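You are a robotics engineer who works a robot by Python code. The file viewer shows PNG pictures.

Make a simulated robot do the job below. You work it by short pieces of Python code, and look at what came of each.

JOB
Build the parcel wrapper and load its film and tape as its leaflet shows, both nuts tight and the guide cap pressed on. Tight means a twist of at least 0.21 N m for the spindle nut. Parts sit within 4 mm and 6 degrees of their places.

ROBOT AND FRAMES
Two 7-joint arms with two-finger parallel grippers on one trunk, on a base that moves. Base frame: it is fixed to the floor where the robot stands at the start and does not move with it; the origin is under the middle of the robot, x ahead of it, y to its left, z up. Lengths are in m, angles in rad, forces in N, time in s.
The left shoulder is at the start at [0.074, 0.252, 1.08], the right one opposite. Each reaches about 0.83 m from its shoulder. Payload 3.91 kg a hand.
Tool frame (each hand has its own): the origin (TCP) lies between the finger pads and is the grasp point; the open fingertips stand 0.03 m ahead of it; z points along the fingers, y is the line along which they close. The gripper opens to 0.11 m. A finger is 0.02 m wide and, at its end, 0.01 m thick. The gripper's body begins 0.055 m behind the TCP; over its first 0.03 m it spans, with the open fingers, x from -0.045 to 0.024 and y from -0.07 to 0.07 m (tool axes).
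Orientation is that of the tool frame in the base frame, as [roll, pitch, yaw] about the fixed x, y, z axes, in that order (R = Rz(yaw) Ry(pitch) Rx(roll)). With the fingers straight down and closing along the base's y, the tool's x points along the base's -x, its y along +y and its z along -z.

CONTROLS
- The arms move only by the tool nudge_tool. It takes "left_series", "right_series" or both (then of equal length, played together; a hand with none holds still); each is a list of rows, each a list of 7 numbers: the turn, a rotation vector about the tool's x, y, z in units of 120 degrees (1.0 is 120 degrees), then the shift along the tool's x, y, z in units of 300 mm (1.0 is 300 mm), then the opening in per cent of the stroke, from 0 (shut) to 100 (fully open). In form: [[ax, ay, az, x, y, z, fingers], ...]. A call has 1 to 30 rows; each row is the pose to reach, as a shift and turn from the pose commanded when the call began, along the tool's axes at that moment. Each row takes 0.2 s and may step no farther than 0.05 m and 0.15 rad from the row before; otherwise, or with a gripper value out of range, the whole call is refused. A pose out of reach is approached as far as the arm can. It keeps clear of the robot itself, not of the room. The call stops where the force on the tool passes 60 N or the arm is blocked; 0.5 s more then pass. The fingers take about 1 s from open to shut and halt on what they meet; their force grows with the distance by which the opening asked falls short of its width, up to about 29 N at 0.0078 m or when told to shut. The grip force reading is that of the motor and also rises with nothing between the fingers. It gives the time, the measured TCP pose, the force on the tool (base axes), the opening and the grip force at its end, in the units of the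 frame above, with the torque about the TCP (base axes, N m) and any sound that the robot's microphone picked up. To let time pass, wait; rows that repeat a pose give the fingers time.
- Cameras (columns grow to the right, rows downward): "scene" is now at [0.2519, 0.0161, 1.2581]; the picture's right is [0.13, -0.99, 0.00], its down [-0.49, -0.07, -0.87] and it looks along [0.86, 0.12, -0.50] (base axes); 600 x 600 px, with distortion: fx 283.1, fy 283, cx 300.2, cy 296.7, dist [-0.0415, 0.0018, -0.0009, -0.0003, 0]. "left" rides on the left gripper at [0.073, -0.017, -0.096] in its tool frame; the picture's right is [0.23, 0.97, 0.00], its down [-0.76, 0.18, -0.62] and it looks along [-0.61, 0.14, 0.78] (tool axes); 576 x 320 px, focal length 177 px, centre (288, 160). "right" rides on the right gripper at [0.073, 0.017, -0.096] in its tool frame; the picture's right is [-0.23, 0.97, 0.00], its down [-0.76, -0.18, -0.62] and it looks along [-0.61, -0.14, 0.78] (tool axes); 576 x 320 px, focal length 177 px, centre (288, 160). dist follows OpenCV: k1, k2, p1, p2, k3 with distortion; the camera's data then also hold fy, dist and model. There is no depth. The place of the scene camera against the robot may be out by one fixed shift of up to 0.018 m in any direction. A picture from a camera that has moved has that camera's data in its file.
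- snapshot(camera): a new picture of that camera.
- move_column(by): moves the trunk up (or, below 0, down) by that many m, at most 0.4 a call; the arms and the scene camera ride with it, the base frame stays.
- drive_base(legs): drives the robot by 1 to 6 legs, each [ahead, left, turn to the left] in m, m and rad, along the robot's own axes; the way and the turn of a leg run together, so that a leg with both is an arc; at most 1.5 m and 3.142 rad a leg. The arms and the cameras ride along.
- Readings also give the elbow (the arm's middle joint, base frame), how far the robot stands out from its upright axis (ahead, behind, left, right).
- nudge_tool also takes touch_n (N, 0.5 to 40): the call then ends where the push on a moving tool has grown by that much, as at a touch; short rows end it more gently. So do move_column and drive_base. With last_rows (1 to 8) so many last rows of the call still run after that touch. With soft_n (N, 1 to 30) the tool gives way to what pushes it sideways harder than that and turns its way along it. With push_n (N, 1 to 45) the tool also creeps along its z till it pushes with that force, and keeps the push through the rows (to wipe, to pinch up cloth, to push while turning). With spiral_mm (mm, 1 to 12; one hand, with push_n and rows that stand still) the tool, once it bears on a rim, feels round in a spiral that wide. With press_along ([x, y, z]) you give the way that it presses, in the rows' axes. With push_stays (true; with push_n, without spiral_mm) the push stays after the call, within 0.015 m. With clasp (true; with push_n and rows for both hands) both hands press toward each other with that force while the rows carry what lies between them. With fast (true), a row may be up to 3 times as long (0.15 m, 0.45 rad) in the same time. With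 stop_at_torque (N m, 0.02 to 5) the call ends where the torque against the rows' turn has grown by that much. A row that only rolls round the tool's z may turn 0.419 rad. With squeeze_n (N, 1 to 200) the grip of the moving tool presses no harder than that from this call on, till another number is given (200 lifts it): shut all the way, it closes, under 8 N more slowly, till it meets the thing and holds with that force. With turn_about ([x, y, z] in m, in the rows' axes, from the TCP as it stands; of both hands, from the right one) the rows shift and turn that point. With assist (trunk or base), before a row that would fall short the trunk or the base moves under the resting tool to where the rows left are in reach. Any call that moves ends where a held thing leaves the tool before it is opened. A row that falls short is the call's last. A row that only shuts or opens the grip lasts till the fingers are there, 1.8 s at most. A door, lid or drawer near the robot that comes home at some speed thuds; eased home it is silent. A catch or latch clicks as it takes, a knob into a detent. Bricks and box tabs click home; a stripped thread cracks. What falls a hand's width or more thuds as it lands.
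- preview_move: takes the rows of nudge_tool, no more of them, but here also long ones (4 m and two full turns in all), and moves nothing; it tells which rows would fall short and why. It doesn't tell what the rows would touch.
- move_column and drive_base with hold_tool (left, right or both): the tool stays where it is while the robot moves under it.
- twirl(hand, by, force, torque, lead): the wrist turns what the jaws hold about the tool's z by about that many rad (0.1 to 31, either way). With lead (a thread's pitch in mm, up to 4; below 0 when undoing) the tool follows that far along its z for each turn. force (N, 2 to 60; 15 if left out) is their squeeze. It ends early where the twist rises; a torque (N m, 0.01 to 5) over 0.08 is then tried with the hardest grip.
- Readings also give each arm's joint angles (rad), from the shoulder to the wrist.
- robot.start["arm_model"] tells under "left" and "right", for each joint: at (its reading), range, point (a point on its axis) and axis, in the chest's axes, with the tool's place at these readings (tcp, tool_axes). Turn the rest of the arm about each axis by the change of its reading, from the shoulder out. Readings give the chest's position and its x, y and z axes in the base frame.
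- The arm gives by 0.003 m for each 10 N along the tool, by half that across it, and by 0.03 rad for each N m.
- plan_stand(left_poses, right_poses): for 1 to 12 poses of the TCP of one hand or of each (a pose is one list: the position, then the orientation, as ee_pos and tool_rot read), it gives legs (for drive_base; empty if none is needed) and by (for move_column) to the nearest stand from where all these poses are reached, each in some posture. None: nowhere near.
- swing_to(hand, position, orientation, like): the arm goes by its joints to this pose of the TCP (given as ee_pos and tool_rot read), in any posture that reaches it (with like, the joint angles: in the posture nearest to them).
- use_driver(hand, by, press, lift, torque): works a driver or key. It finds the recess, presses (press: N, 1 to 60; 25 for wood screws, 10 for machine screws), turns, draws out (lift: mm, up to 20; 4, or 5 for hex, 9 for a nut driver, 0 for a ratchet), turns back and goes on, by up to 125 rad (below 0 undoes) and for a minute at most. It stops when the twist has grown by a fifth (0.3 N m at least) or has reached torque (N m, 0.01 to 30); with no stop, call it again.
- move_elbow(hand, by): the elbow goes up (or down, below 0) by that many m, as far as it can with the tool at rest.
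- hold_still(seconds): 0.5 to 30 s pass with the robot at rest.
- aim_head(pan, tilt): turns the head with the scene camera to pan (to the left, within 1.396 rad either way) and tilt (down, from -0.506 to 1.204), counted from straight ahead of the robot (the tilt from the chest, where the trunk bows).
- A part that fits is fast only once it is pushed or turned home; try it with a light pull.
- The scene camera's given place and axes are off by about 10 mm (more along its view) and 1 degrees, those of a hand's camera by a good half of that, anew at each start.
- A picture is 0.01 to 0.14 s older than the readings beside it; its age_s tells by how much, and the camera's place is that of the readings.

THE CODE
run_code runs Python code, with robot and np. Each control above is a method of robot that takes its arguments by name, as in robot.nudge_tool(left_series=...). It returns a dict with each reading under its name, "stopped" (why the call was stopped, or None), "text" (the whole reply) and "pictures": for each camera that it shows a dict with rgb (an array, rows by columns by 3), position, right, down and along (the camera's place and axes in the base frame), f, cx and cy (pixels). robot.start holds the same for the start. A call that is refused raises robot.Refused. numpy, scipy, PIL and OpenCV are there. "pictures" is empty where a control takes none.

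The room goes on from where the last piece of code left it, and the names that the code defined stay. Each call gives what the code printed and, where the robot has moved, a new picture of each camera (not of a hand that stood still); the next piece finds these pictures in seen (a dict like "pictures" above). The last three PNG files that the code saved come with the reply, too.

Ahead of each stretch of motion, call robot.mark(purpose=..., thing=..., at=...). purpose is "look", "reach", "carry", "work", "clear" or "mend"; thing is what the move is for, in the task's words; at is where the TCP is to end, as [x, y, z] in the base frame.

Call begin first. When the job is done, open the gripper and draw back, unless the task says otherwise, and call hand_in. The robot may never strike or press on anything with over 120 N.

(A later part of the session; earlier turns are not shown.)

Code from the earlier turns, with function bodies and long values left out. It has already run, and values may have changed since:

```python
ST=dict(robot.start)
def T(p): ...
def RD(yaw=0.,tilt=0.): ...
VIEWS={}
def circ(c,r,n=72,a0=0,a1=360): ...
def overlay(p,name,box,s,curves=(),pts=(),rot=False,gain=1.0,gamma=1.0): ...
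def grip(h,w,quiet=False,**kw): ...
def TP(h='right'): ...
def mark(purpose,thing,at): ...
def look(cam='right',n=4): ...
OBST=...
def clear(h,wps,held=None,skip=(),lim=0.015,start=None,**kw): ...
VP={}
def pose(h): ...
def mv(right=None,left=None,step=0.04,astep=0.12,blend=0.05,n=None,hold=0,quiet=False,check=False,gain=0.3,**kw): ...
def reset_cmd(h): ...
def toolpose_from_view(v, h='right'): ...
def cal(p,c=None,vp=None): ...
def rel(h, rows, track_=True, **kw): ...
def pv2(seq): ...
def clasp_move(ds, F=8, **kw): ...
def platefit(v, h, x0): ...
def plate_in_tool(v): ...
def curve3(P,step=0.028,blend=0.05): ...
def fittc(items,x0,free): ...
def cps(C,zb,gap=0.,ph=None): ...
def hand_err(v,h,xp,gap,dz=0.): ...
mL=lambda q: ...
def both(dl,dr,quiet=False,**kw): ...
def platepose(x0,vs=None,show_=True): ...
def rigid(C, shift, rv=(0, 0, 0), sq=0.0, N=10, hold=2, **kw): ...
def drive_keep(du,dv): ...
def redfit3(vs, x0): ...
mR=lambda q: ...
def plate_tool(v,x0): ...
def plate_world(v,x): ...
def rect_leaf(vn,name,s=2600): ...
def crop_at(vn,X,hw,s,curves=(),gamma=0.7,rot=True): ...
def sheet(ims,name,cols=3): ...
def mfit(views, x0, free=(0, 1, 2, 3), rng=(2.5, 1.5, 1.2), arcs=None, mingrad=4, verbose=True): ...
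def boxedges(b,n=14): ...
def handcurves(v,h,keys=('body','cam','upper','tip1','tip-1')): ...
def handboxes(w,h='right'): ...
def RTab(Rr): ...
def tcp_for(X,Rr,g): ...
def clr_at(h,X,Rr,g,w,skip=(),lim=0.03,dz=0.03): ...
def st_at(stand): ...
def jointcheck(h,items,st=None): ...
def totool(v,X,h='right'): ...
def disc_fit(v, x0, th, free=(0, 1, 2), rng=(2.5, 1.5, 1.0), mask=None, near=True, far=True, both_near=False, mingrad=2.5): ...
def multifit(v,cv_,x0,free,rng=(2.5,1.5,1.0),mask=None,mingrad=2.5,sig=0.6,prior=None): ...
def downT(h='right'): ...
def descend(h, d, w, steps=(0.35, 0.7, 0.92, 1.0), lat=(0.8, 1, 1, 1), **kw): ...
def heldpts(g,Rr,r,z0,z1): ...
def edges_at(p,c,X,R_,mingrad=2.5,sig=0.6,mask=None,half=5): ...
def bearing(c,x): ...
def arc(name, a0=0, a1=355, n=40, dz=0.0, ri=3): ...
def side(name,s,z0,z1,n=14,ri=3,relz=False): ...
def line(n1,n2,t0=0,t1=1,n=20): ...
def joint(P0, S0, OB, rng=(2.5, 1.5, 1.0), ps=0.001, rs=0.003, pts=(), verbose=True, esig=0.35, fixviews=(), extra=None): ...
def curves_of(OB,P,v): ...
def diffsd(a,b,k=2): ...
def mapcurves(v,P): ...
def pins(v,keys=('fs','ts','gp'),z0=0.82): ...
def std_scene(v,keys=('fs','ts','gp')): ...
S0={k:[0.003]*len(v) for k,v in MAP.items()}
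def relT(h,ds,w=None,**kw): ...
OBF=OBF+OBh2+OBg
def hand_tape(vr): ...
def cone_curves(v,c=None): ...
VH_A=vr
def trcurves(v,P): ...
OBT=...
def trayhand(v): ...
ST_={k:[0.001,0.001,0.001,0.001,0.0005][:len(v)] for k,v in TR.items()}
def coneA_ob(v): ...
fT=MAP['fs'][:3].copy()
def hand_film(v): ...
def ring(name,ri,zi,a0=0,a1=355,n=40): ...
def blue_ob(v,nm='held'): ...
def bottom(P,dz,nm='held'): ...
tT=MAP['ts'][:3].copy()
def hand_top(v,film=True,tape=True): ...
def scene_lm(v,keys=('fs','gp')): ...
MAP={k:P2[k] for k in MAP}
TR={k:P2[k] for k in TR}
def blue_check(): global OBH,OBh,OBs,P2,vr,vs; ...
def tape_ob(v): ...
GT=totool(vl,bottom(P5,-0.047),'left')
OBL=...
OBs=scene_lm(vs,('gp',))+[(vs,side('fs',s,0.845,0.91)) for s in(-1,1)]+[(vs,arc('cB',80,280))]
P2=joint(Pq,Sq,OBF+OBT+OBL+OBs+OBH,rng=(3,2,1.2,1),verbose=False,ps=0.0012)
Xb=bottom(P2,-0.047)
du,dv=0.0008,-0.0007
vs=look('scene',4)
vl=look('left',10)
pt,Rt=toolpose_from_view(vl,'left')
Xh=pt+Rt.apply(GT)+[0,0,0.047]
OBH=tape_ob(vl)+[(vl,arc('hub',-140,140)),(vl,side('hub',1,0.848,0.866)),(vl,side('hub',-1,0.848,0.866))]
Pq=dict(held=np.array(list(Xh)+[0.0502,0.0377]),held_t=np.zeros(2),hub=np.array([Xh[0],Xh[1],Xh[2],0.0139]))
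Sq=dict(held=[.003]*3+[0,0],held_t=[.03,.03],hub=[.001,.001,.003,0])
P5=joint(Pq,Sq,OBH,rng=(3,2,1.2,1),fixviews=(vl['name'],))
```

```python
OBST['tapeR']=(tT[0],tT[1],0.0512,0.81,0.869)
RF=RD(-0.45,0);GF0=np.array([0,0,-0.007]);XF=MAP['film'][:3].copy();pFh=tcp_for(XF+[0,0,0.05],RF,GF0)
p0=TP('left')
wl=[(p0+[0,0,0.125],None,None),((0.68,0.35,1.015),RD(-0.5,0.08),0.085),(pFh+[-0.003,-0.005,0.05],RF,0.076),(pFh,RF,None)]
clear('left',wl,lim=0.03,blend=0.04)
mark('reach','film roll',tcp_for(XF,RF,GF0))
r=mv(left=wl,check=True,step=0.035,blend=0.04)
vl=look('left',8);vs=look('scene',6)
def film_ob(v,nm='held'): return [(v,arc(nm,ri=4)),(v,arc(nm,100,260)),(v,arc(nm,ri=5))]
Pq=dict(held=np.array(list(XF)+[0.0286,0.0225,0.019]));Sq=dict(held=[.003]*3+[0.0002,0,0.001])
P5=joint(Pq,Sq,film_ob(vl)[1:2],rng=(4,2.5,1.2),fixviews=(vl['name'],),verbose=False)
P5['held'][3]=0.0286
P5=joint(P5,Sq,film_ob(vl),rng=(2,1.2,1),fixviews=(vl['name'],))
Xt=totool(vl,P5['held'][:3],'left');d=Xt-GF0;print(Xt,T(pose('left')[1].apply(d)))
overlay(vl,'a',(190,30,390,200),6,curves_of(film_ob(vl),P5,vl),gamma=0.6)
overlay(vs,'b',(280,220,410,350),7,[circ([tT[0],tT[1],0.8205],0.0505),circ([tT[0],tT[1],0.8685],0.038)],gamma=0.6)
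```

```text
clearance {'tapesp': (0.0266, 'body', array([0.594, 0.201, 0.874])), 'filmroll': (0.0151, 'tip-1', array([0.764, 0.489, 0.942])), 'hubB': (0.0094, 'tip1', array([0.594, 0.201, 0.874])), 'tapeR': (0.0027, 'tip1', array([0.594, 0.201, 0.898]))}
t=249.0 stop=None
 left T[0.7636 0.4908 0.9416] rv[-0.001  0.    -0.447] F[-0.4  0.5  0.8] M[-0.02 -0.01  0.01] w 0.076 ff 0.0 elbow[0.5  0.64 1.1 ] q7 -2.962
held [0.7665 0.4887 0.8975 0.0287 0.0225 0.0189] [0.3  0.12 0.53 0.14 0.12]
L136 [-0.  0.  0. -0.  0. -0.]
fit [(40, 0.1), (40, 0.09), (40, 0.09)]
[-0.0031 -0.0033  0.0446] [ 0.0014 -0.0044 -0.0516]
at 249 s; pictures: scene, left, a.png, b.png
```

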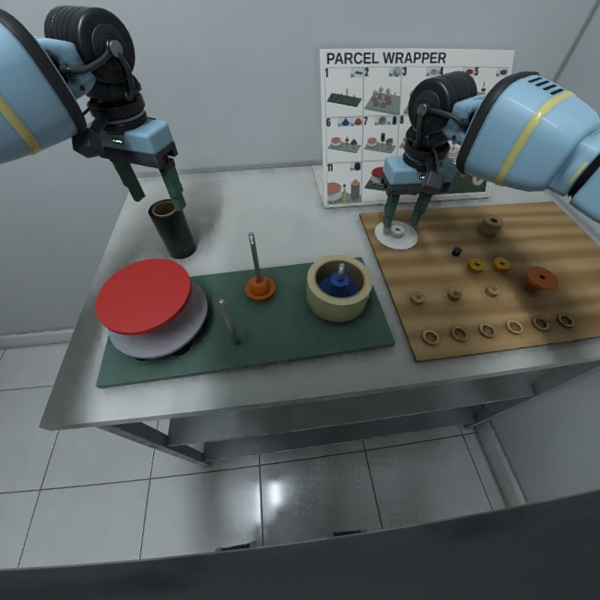

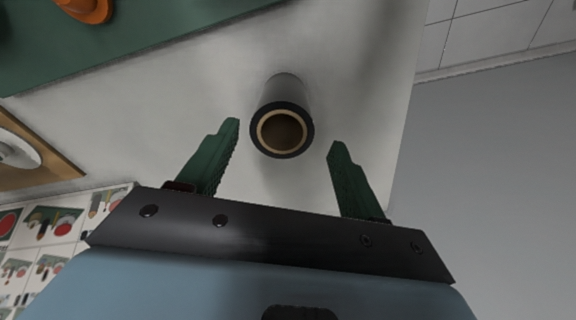

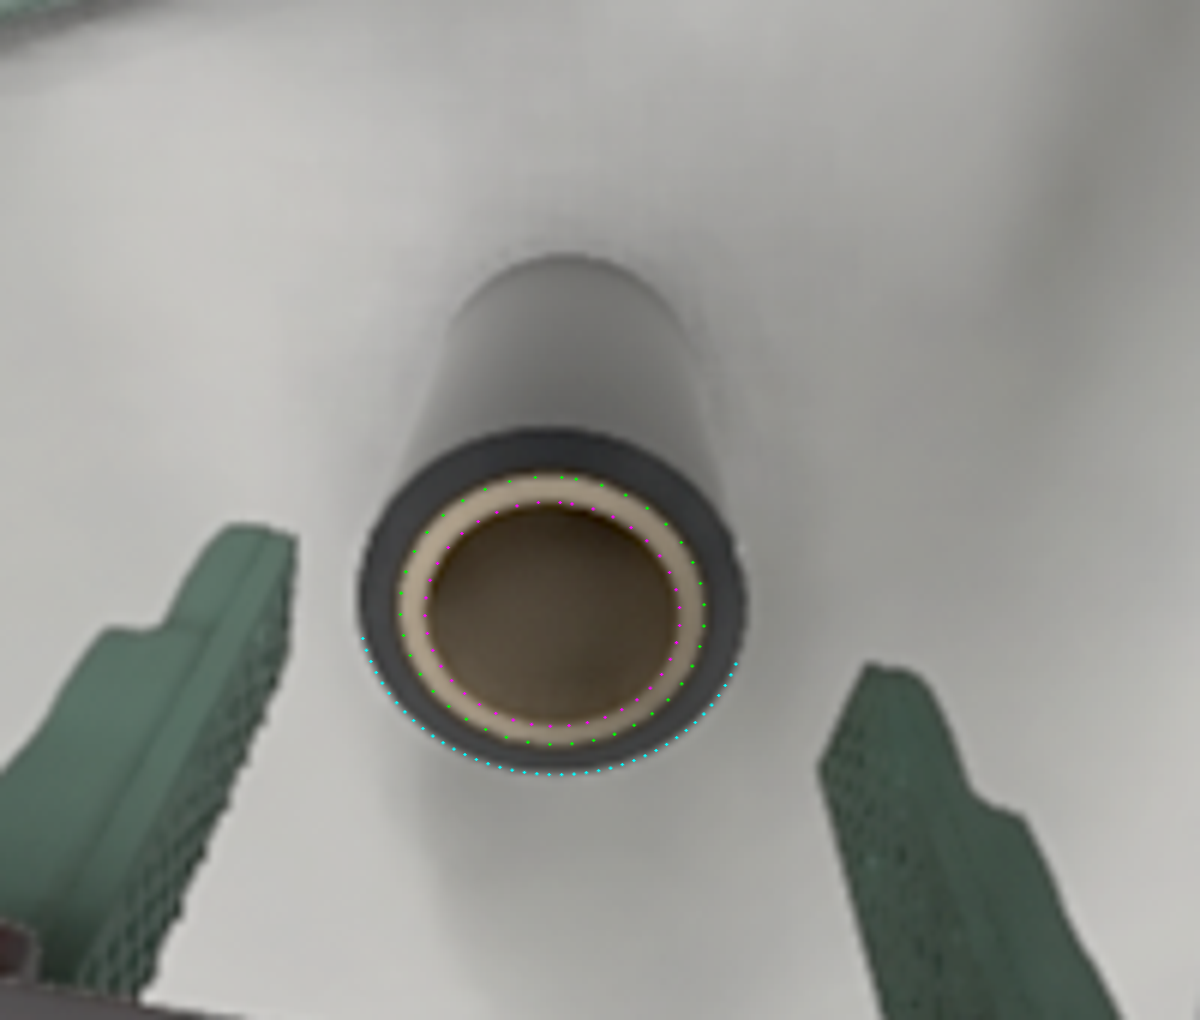

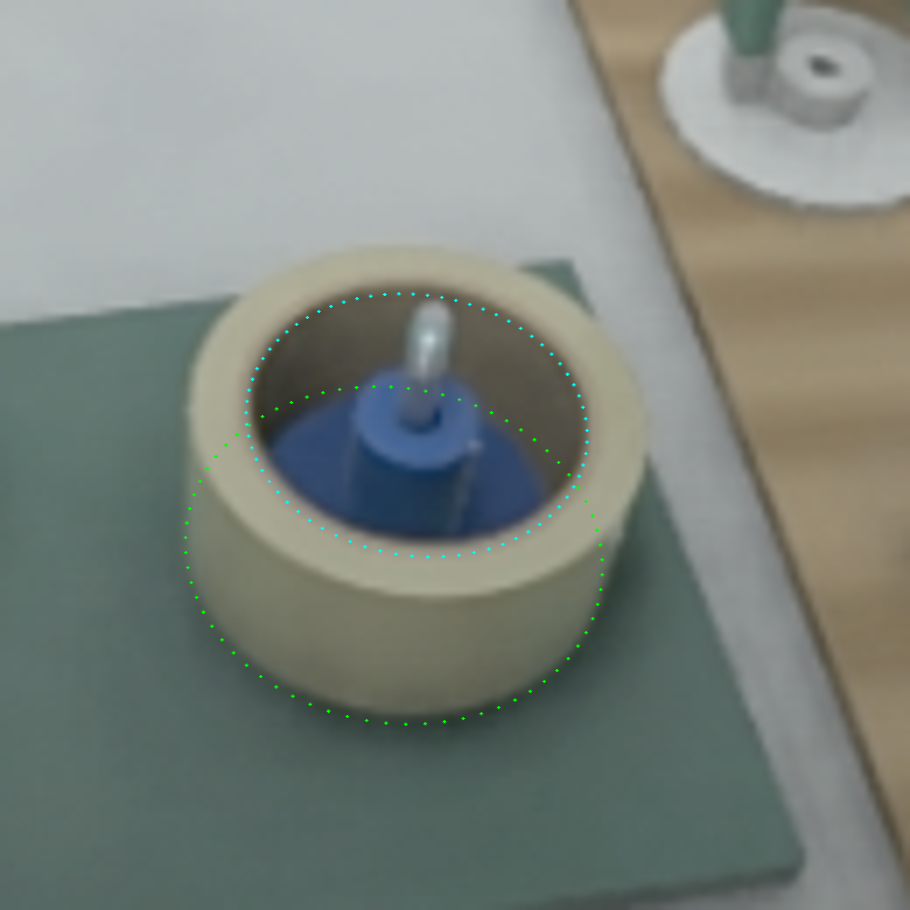

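```python
VH_F=vl;dF=d.copy();S137=vs;L135=VIEWS['L135']
OBs=scene_lm(vs)+[(vs,side('ts',s,0.872,0.885,8)) for s in(-1,1)]+[(vs,arc('cB',80,280)),(vs,arc('held',ri=4)),(vs,arc('held',-70,70)),(vs,arc('held',-70,70,dz=-0.048)),(vs,arc('hub'))]
vl=L135
OBL=[(vl,side('ts',s,0.873,0.89,12)) for s in(-1,1)]+[(vl,side('fs',s,0.85,0.895,20)) for s in(-1,1)]+[(vl,line('BL','BR',0.55,0.72)),(vl,line('BR','FR',0.55,0.97))]+tape_ob(vl)+[(vl,arc('hub',-140,140)),(vl,arc('held',-40,40,dz=-0.048))]
Pq=dict(MAP,**TR,held=np.array([tT[0]+.0015,tT[1]-.001,0.870,0.0503,0.0377]),held_t=np.zeros(2),hub=np.array([tT[0],tT[1],0.8687,0.0139]));Sq=dict(S0,**ST_,held=[.003]*3+[0.0003,0.0003],held_t=[.03,.03],hub=[.002,.002,.003,0.0001]);Sq['bl']=[.001]*3+[0]*5
VP['L135']=np.array([0.0003,0.0014,0.0005,0,0,0])
P2=joint(Pq,Sq,OBF+OBT+OBL+OBs,rng=(2.5,1.5,1),verbose=False,ps=0.0012)
print(P2['held'],P2['held_t'],P2['hub'],P2['ts'],diffsd('held','hub',3),VP['L135']*1000)
overlay(vs,'b',(295,245,385,335),10,curves_of(OBs,P2,vs),gamma=0.6)
c=cal(VH_A);Pb={'bl':TR['bl']}
overlay(VH_A,'a',(0,100,170,200),8,[circ([*TR['bl'][:2],TR['bl'][2]+dz],rr,60,bearing(c,TR['bl'])-100,bearing(c,TR['bl'])+100) for dz,rr in((-0.048,0.0448),(-0.048,0.037),(-0.038,0.037),(-0.030,0.033),(-0.030,0.014))],gamma=0.6)
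vl=VH_F
```

```text
[0.5945 0.2025 0.8697 0.0507 0.0377] [ 0.0001 -0.0049] [0.5921 0.2031 0.8697 0.0139] [0.5924 0.2034 0.9015 0.004 ] [0.72 0.31 0.71] [ 0.139   1.4262  0.6801 -1.0606  0.7497  4.8324]
at 249 s; pictures: b.png, a.png
```

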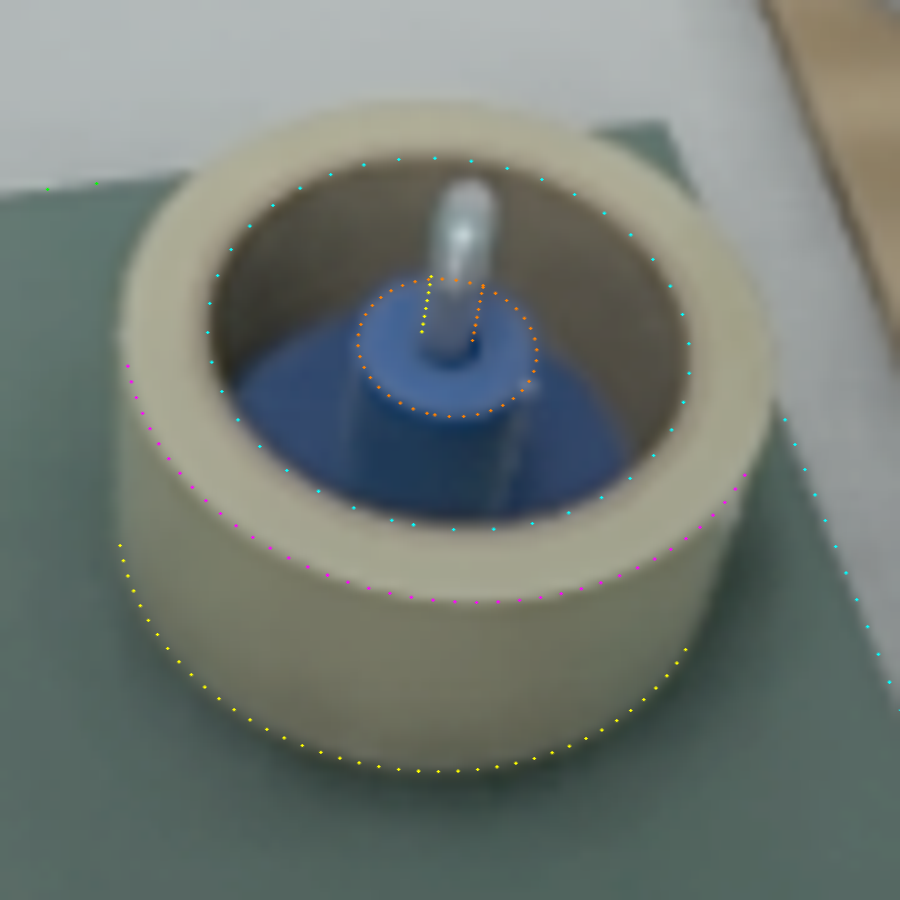

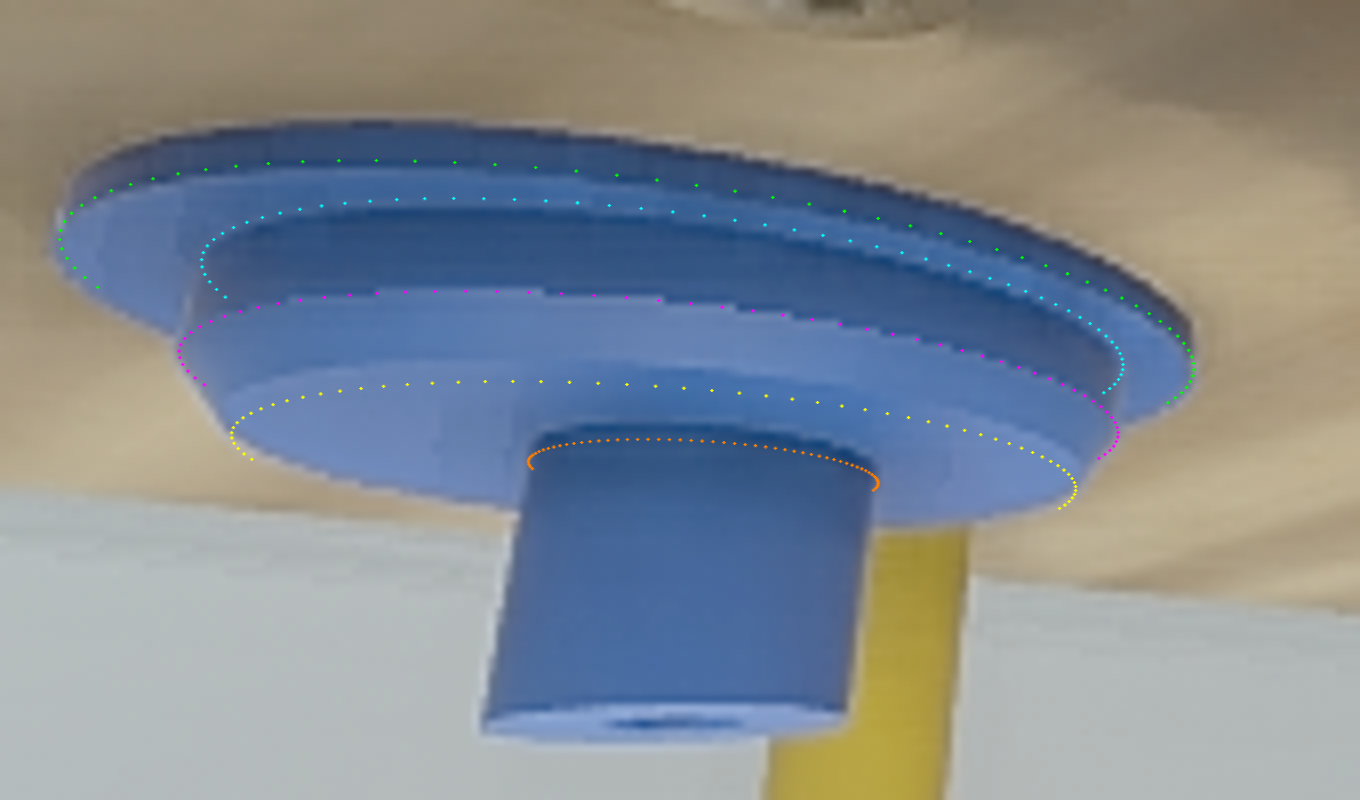

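```python
d=dF;dn=downT('left');a=d@dn;l=d-a*dn
r=rel('left',[tuple(l*k+dn*a*s)+(0.076,[0,0,0.12*k]) for s,k in zip((0.15,0.45,0.78,0.95,1.0),(0.6,1,1,1,1))],touch_n=6)
assert not r['stopped']
r=grip('left',0,squeeze_n=22);assert 0.053<ST['left_width']<0.06
vl=look('left',8)
pt,Rt=toolpose_from_view(vl,'left');Xh=pt+Rt.apply(GF0)
def film_ob(v,nm='held'): return [(v,arc(nm,-110,110,ri=4)),(v,arc(nm,-60,60)),(v,arc(nm,-110,110,ri=5)),(v,arc(nm,-50,50,dz=-0.1))]
Pq=dict(held=np.array(list(Xh)+[0.0287,0.0225,0.0189]),held_t=np.zeros(2));Sq=dict(held=[.003]*3+[0,0,0],held_t=[.01,.01])
P5=joint(Pq,Sq,film_ob(vl),rng=(3,2,1.2,1),fixviews=(vl['name'],))
GF=totool(vl,bottom(P5,-0.1),'left');GFt=totool(vl,P5['held'][:3],'left');print(GFt,GF)
overlay(vl,'a',(190,40,390,230),6,curves_of(film_ob(vl),P5,vl),gamma=0.6)
```

```text
t=249.7 stop=None
 left T[0.7627 0.4882 0.9348] rv[ 0.002  0.002 -0.497] F[-0.6  0.2  0.1] M[0.01 0.03 0.01] w 0.076 ff 0.1 elbow[0.5  0.64 1.1 ] q7 -3.009
 * left hand out of reach, approached as far as the arm can: row 2 (row 2: joint 7 at its end (1 is at the shoulder); short by 0.017 m and 0.07 rad)
t=252.1 stop=None
 left T[0.7627 0.4882 0.9348] rv[ 0.002  0.002 -0.497] F[ 0.3 -0.2  0.3] M[-0.01  0.    0.  ] w 0.0 ff 8.3 elbow[0.5  0.64 1.1 ] q7 -3.009
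 * left_mean force: [0.1, -0.09, -0.08]
 * right_mean force: [0.07, 0.21, -0.03]
Traceback (most recent call last):
  File "code142", line 4, in <module>
    r=grip('left',0,squeeze_n=22);assert 0.053<ST['left_width']<0.06
                                         ^^^^^^^^^^^^^^^^^^^^^^^^^^^
AssertionError
at 252 s; pictures: scene, left
```

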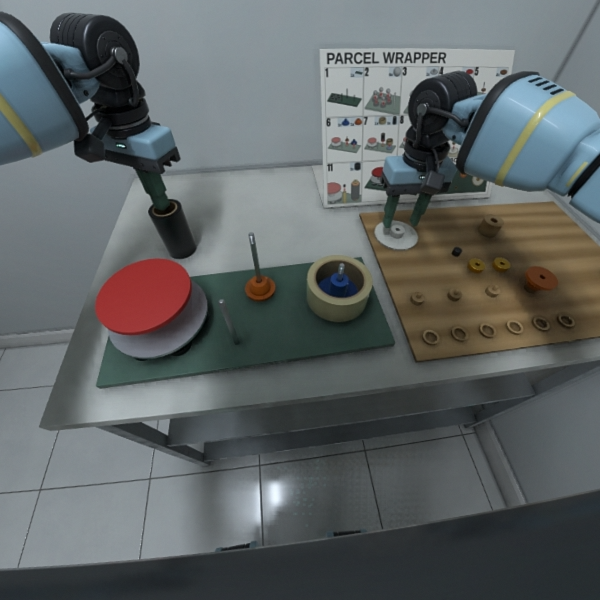

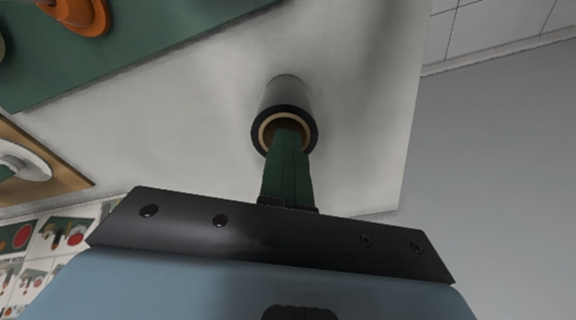

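```python
_rel=rel
def rel(h,rows,**kw):
    r=_rel(h,rows,**kw)
    if 'out of reach' in r['text']: raise RuntimeError('fell short')
    return r
mark('mend','film roll',tcp_for(XF,RF,GF0))
reset_cmd('left')
r=rel('left',[(0,0,0,0.076,[0,0,-0.17*k]) for k in(0.25,0.5,0.75,1,1)],squeeze_n=200)
vl=look('left',8)
Pq=dict(held=np.array([0.7655,0.4887,0.898,0.0287,0.0225,0.0189]));Sq=dict(held=[.003]*3+[0,0,0])
def film_ob0(v,nm='held'): return [(v,arc(nm,ri=4)),(v,arc(nm,100,260)),(v,arc(nm,ri=5))]
P5=joint(Pq,Sq,film_ob0(vl)[1:2],rng=(4,2.5,1.2),fixviews=(vl['name'],),verbose=False)
P5=joint(P5,Sq,film_ob0(vl),rng=(2,1.2,1),fixviews=(vl['name'],))
Xt=totool(vl,P5['held'][:3],'left');d=Xt-GF0;print(Xt,T(pose('left')[1].apply(d)))
overlay(vl,'a',(190,30,390,200),6,curves_of(film_ob0(vl),P5,vl),gamma=0.6)
```

```text
t=253.2 stop=None
 left T[0.7635 0.4885 0.9348] rv[ 0.003  0.002 -0.329] F[-0.3  0.9 -0.2] M[-0.01  0.03 -0.02] w 0.0761 ff 0.0 elbow[0.5  0.65 1.1 ] q7 -2.841
held [0.7649 0.4882 0.8964 0.0287 0.0225 0.0189] [0.23 0.09 0.34]
L138 [ 0.  0.  0. -0. -0.  0.]
fit [(40, 0.1), (40, 0.1), (40, 0.1)]
[-0.0021 -0.0005  0.0389] [ 0.0017 -0.001  -0.0459]
at 253 s; pictures: scene, left, a.png
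```

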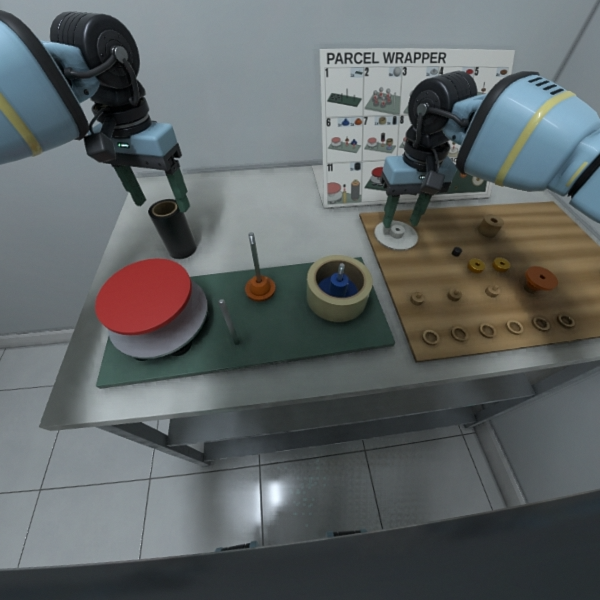

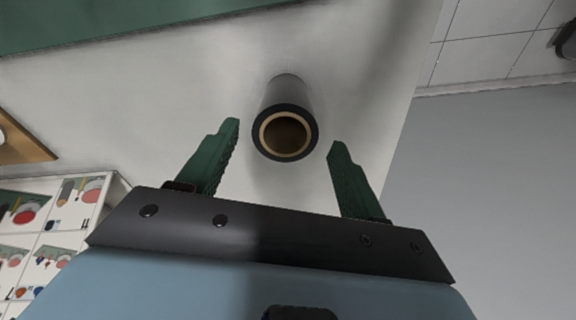

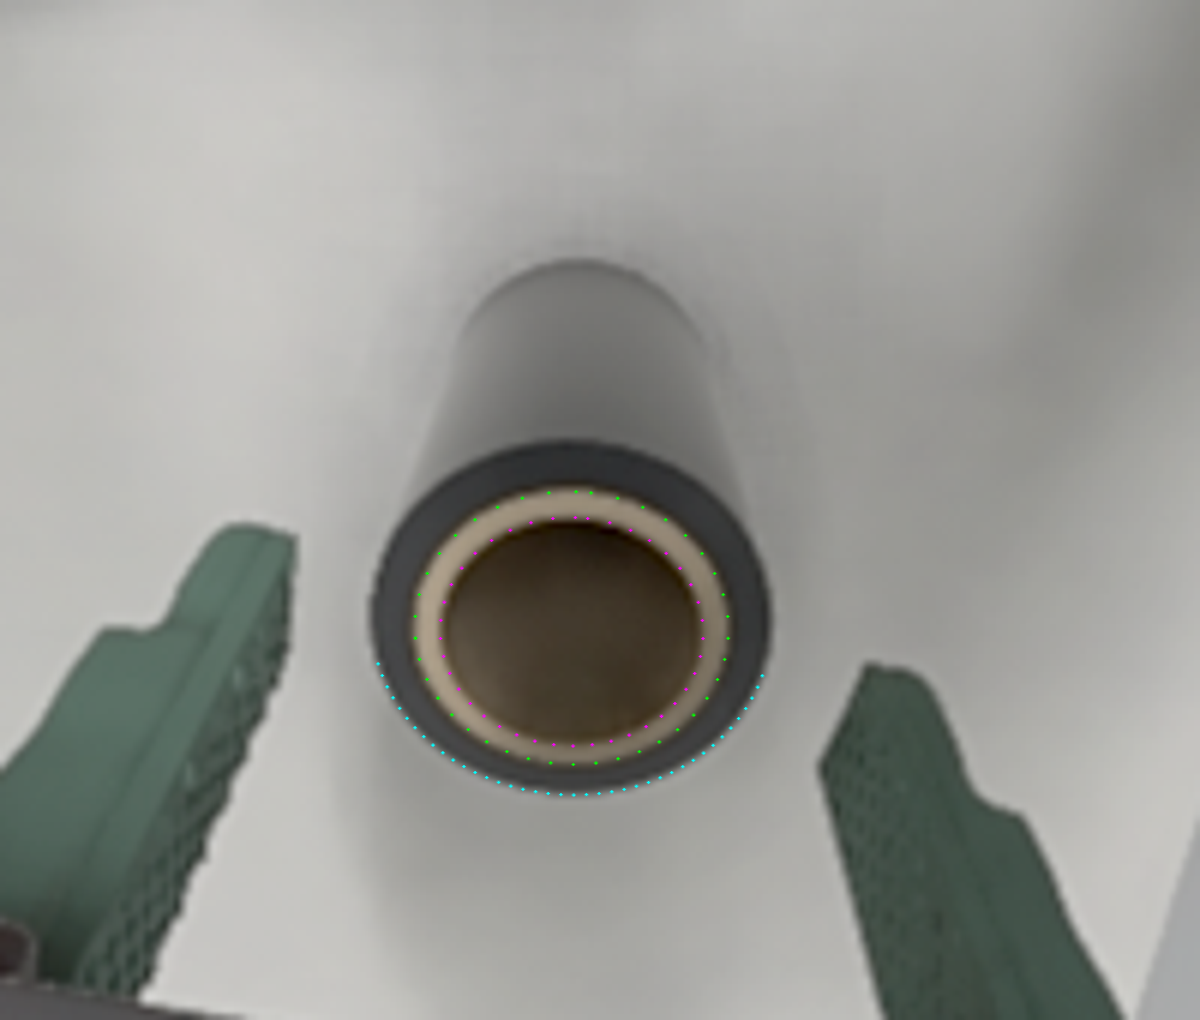

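```python
mark('reach','film roll',tcp_for(XF,RF,GF0))
r=descend('left',d,0.076,touch_n=6)
assert not r['stopped']
r=grip('left',0,squeeze_n=22);assert 0.053<ST['left_width']<0.06
vl=look('left',8)
pt,Rt=toolpose_from_view(vl,'left');Xh=pt+Rt.apply(GF0)
def film_ob(v,nm='held'): return [(v,arc(nm,-110,110,ri=4)),(v,arc(nm,-60,60)),(v,arc(nm,-110,110,ri=5)),(v,arc(nm,-50,50,dz=-0.1))]
Pq=dict(held=np.array(list(Xh)+[0.0287,0.0225,0.0189]),held_t=np.zeros(2));Sq=dict(held=[.003]*3+[0,0,0],held_t=[.01,.01])
P5=joint(Pq,Sq,film_ob(vl),rng=(3,2,1.2,1),fixviews=(vl['name'],))
GF=totool(vl,bottom(P5,-0.1),'left');GFt=totool(vl,P5['held'][:3],'left');print(GFt,GF)
overlay(vl,'a',(190,40,390,230),6,curves_of(film_ob(vl),P5,vl),gamma=0.6)
OBST.pop('filmroll');p0=TP('left');RF1=pose('left')[1];RF2=RD(-0.5,0)
wl=[(p0+[-0.005,-0.005,0.13],None,None),(tcp_for([0.71,0.425,0.972],RD(-0.38,0),GF),RD(-0.38,0),None),(tcp_for([fT[0],fT[1],0.975],RF2,GF),RF2,None),(tcp_for([fT[0],fT[1],0.953],RF2,GF),RF2,None)]
hp=GF+RTab(RF1).inv().apply(np.vstack([circ([0,0,z],rr,48) for z in np.linspace(0,0.1,8) for rr in(0.019,0.0287)]))
clear('left',wl,held=hp,lim=0.03,blend=0.04);mv(left=wl,check='only',step=0.033,blend=0.04)
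```

```text
t=255.6 stop=None
 left T[0.7655 0.4873 0.889 ] rv[ 0.003  0.003 -0.33 ] F[-1.   0.4  0.1] M[0.02 0.05 0.02] w 0.0761 ff 0.1 elbow[0.5  0.64 1.08] q7 -2.841
t=256.8 stop=None
 left T[0.7655 0.4873 0.889 ] rv[ 0.003  0.003 -0.33 ] F[0.1 0.3 0.2] M[-0.02 -0.    0.02] w 0.0573 ff 20.1 elbow[0.5  0.64 1.08] q7 -2.841
 * left_mean force: [-0.05, -0.16, 0.26]
 * right_mean force: [0.04, 0.05, -0.06]
held [0.764  0.4884 0.8971 0.0287 0.0225 0.0189] [0.21 0.07 0.35]
held_t [0.0045 0.0004] [2.25 1.8 ]
L139 [ 0. -0. -0. -0. -0. -0.]
fit [(40, 0.3), (28, 0.81), (40, 0.09), (40, 0.09)]
[ 0.0006  0.0001 -0.0079] [0.0004 0.0004 0.0921]
clearance {'filmsp': (0.0178, 'held', array([0.627, 0.33 , 1.045])), 'table': (0.0009, 'held', array([0.765, 0.487, 0.896]))}
12 every row is in reach
at 257 s; pictures: scene, left, a.png
```

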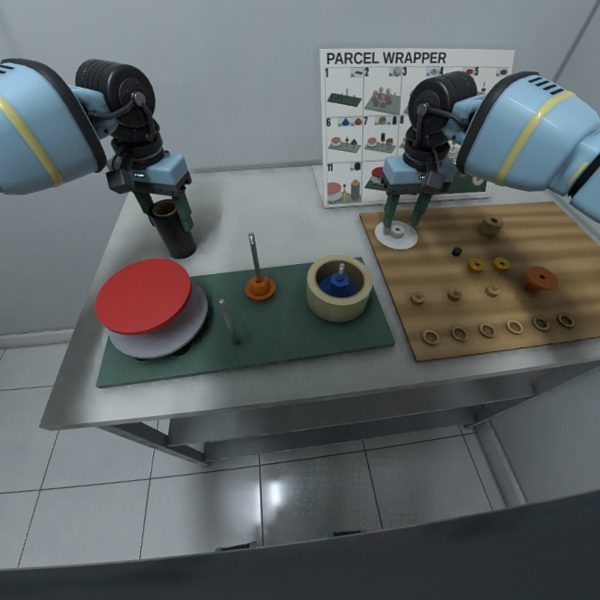

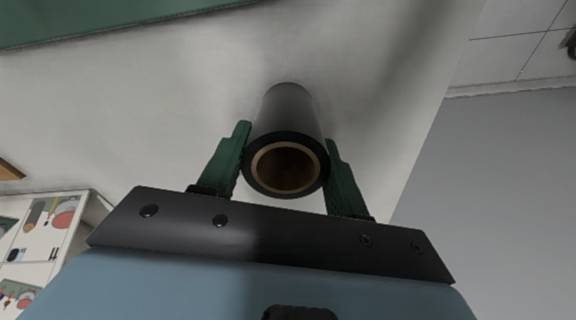

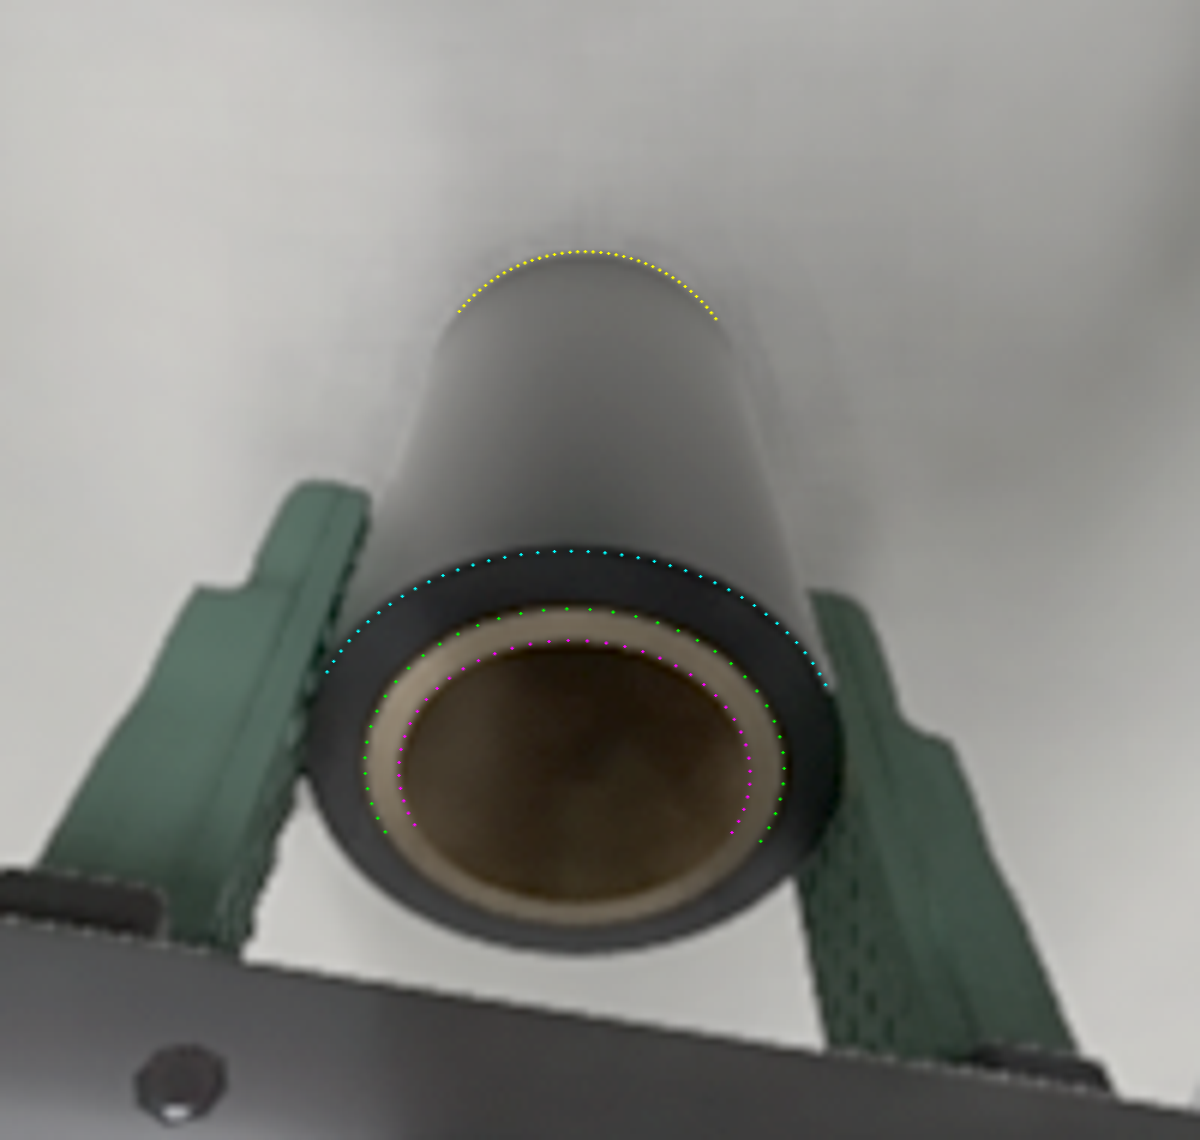

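```python
mark('carry','film roll',tcp_for([fT[0],fT[1],0.823],RF2,GF))
r=mv(left=wl,step=0.033,blend=0.04)
vl=look('left',4);pt,Rt=toolpose_from_view(vl,'left');Xb=pt+Rt.apply(GF);print('bottom',Xb,fT)
assert np.linalg.norm(Xb[:2]-fT[:2])<0.006
p0=TP('left')
r=mv(left=[(p0+[0,0,-0.103],None,None)],step=0.025)
vl=look('left',8);vs=look('scene',8)
pt,Rt=toolpose_from_view(vl,'left');Xh=pt+Rt.apply(GFt)
Pq=dict(MAP,held=np.array(list(Xh)+[0.0287,0.0225,0.0189]),held_t=np.zeros(2),cone=np.array([fT[0],fT[1],0.823,0.026]))
overlay(vl,'a',(0,0,576,320),2.5,mapcurves(vl,MAP)[1:]+curves_of(film_ob(vl),Pq,vl)+[arc('cone')(Pq,cal(vl))],gamma=0.6)
overlay(vs,'b',(200,190,320,320),8,[arc('held',dz=-0.1)(Pq,cal(vs)),arc('held')(Pq,cal(vs)),arc('cone')(Pq,cal(vs))],gamma=0.6)
```

```text
t=259.6 stop=None
 left T[0.6266 0.33   1.0454] rv[-0.002 -0.001 -0.5  ] F[-0.9  0.5 -1.4] M[ 0.01 -0.05 -0.02] w 0.0573 ff 21.0 elbow[0.5  0.6  1.17] q7 -2.421
bottom [0.6257 0.3286 0.955 ] [0.6267 0.3303 0.943 ]
t=261.3 stop=None
 left T[0.6264 0.3299 0.9425] rv[-0.003 -0.001 -0.5  ] F[ 0.6 -0.3 -2.1] M[ 0.02 -0.01  0.  ] w 0.0573 ff 20.1 elbow[0.5  0.61 1.11] q7 -2.379
at 261 s; pictures: scene, left, a.png, b.png
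```

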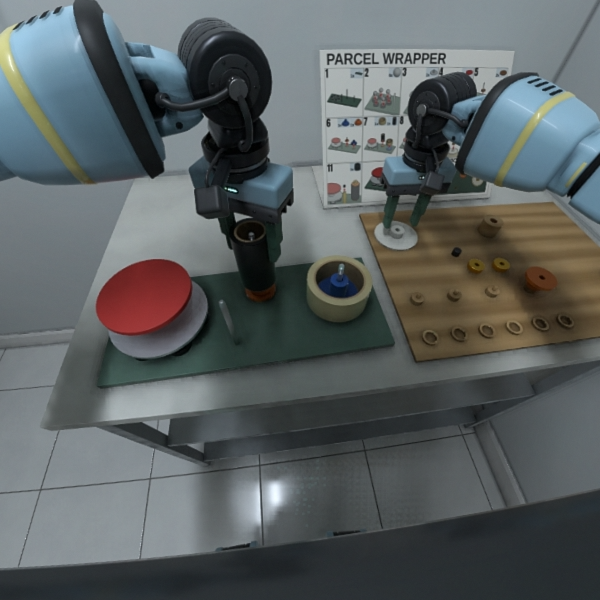

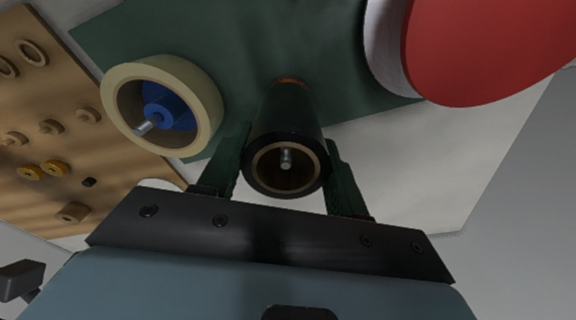

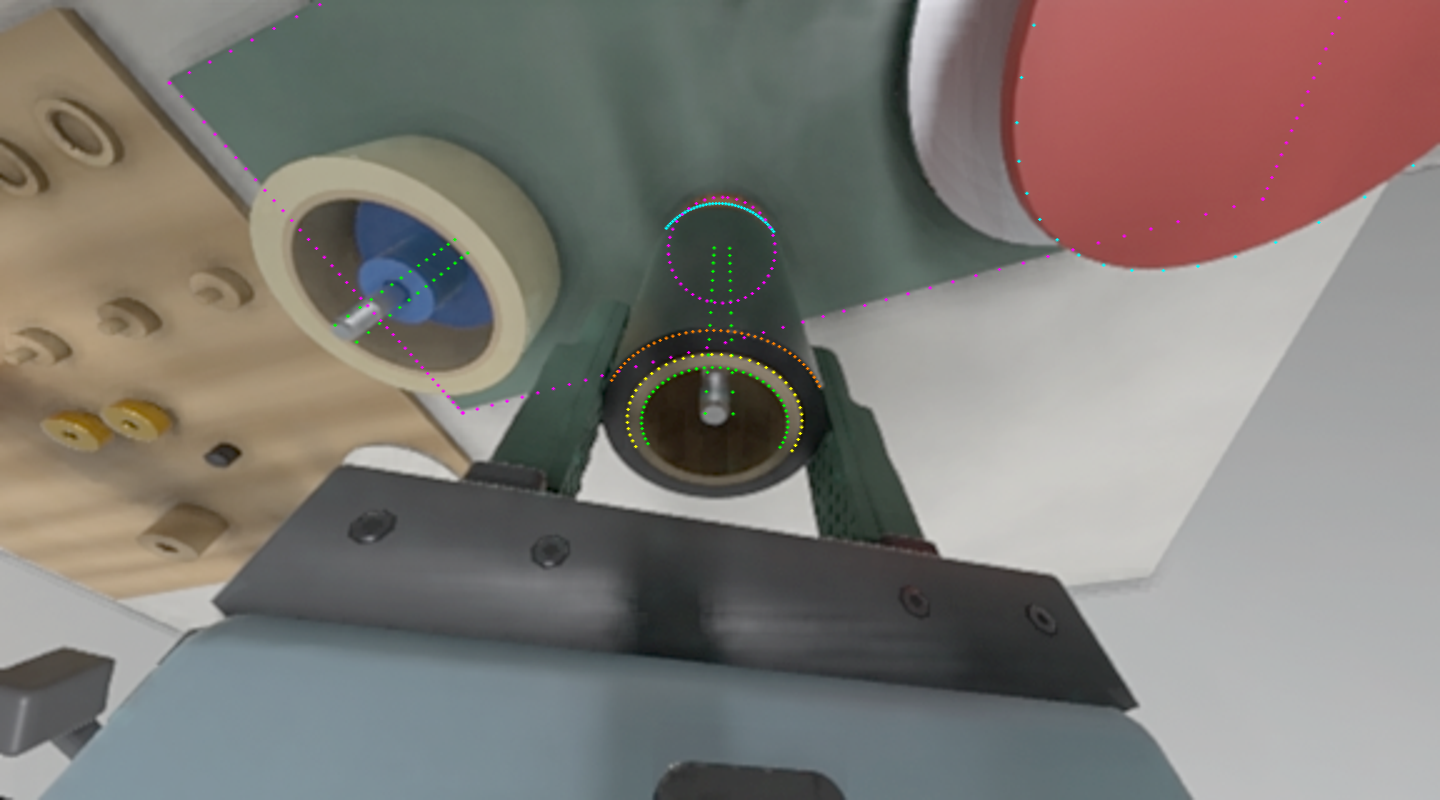

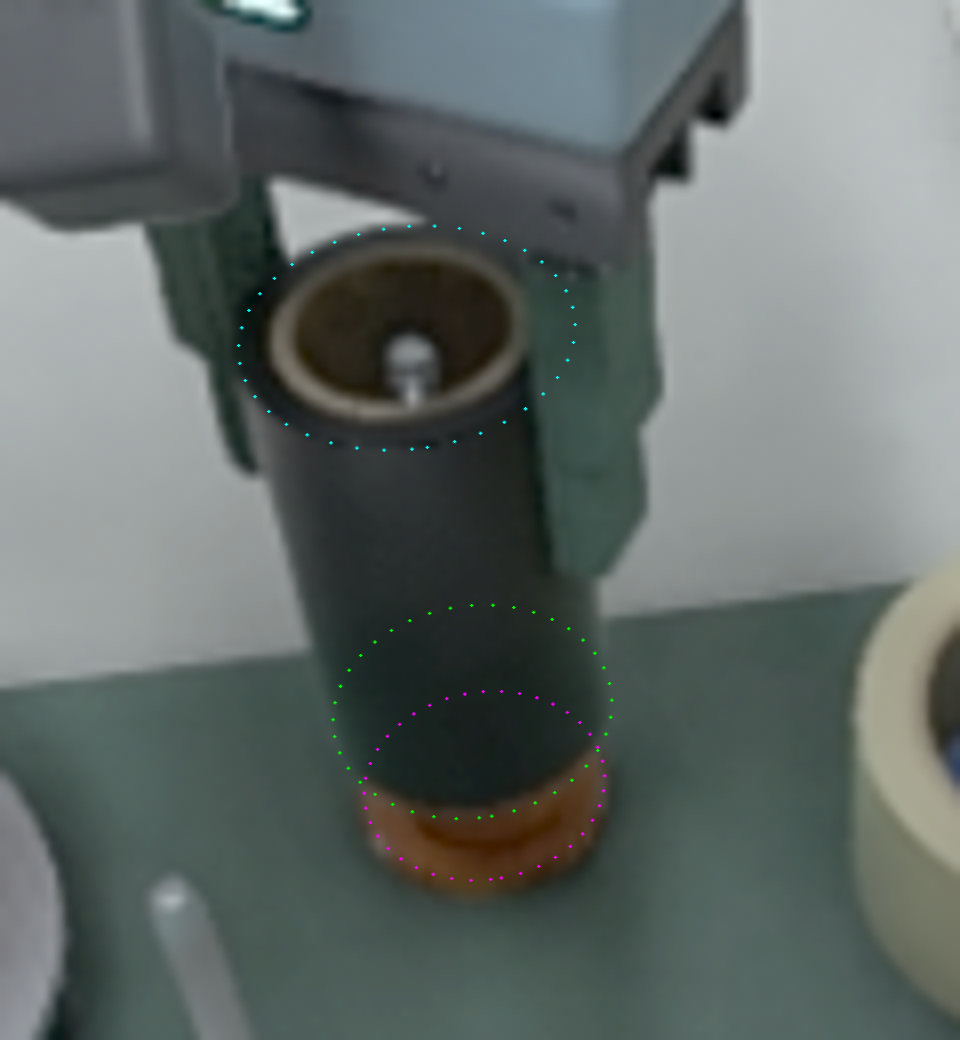

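```python
MAP['tapeS']=np.array([0.5938,0.2027,0.8697,0.0507,0.0377]);S0['tapeS']=[.001,.001,.001,0.0002,0.0002]
VP[vl['name']]=np.array([0.0003,0.0012,0.0005,0,0,0])
OBL=[(vl,side('ts',s,0.873,0.895,12)) for s in(-1,1)]+[(vl,arc('fs',n=20)),(vl,arc('red',-170,-30)),(vl,line('BL','BR',0.33,0.5)),(vl,line('BR','FR',0.7,0.97)),(vl,arc('tapeS',ri=4)),(vl,arc('tapeS',100,260))]
OBs=scene_lm(vs,('gp',))+[(vs,side('ts',s,0.872,0.885,8)) for s in(-1,1)]+[(vs,arc('cB',80,280)),(vs,arc('tapeS',ri=4))]
OBH=[(vl,arc('held',ri=4)),(vl,arc('held',ri=5)),(vl,arc('held',120,240)),(vl,arc('held',-40,40,dz=-0.1)),(vs,arc('held',-50,50,dz=-0.1)),(vs,arc('held',-170,40,ri=4)),(vs,side('held',-1,-0.055,-0.03,relz=True)),(vs,side('held',1,-0.07,-0.055,relz=True))]
Pq=dict(MAP,**TR,held=np.array(list(Xh+[0.0003,0.0012,0.0005])+[0.029,0.0225,0.0189]),held_t=np.zeros(2));Sq=dict(S0,**ST_,held=[.003]*3+[0.0004,0.0002,0.0002],held_t=[.02,.02]);Sq['bl']=[.001]*3+[0]*5
P2=joint(Pq,Sq,OBF+OBT+OBL+OBs+OBH,rng=(2.5,1.5,1),verbose=False,ps=0.0012);Xb=bottom(P2,-0.1)
print(VP[vl['name']]*1000,'spindle-bottom',(P2['fs'][:3]-Xb).round(4),'spindle-top',(P2['fs'][:3]-P2['held'][:3]).round(4),diffsd('fs','held'),P2['held'],P2['held_t'],Xb,P2['tapeS'])
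overlay(vl,'a',(80,20,480,220),3.5,curves_of(OBL+OBH,P2,vl),gamma=0.6)
overlay(vs,'b',(200,190,320,320),8,curves_of(OBs+OBH,P2,vs),gamma=0.6)
```

```text
[ 0.6015  0.9343  0.6559 -1.5795  1.5153  0.384 ] spindle-bottom [0.0011 0.0002 0.0915] spindle-top [ 0.0018 -0.0004 -0.0085] [0.41 0.17] [0.625  0.3307 0.9515 0.0286 0.0223 0.0189] [-0.0057 -0.0073] [0.6257 0.3301 0.8515] [0.5943 0.2026 0.8698 0.0508 0.0377]
at 261 s; pictures: a.png, b.png
```

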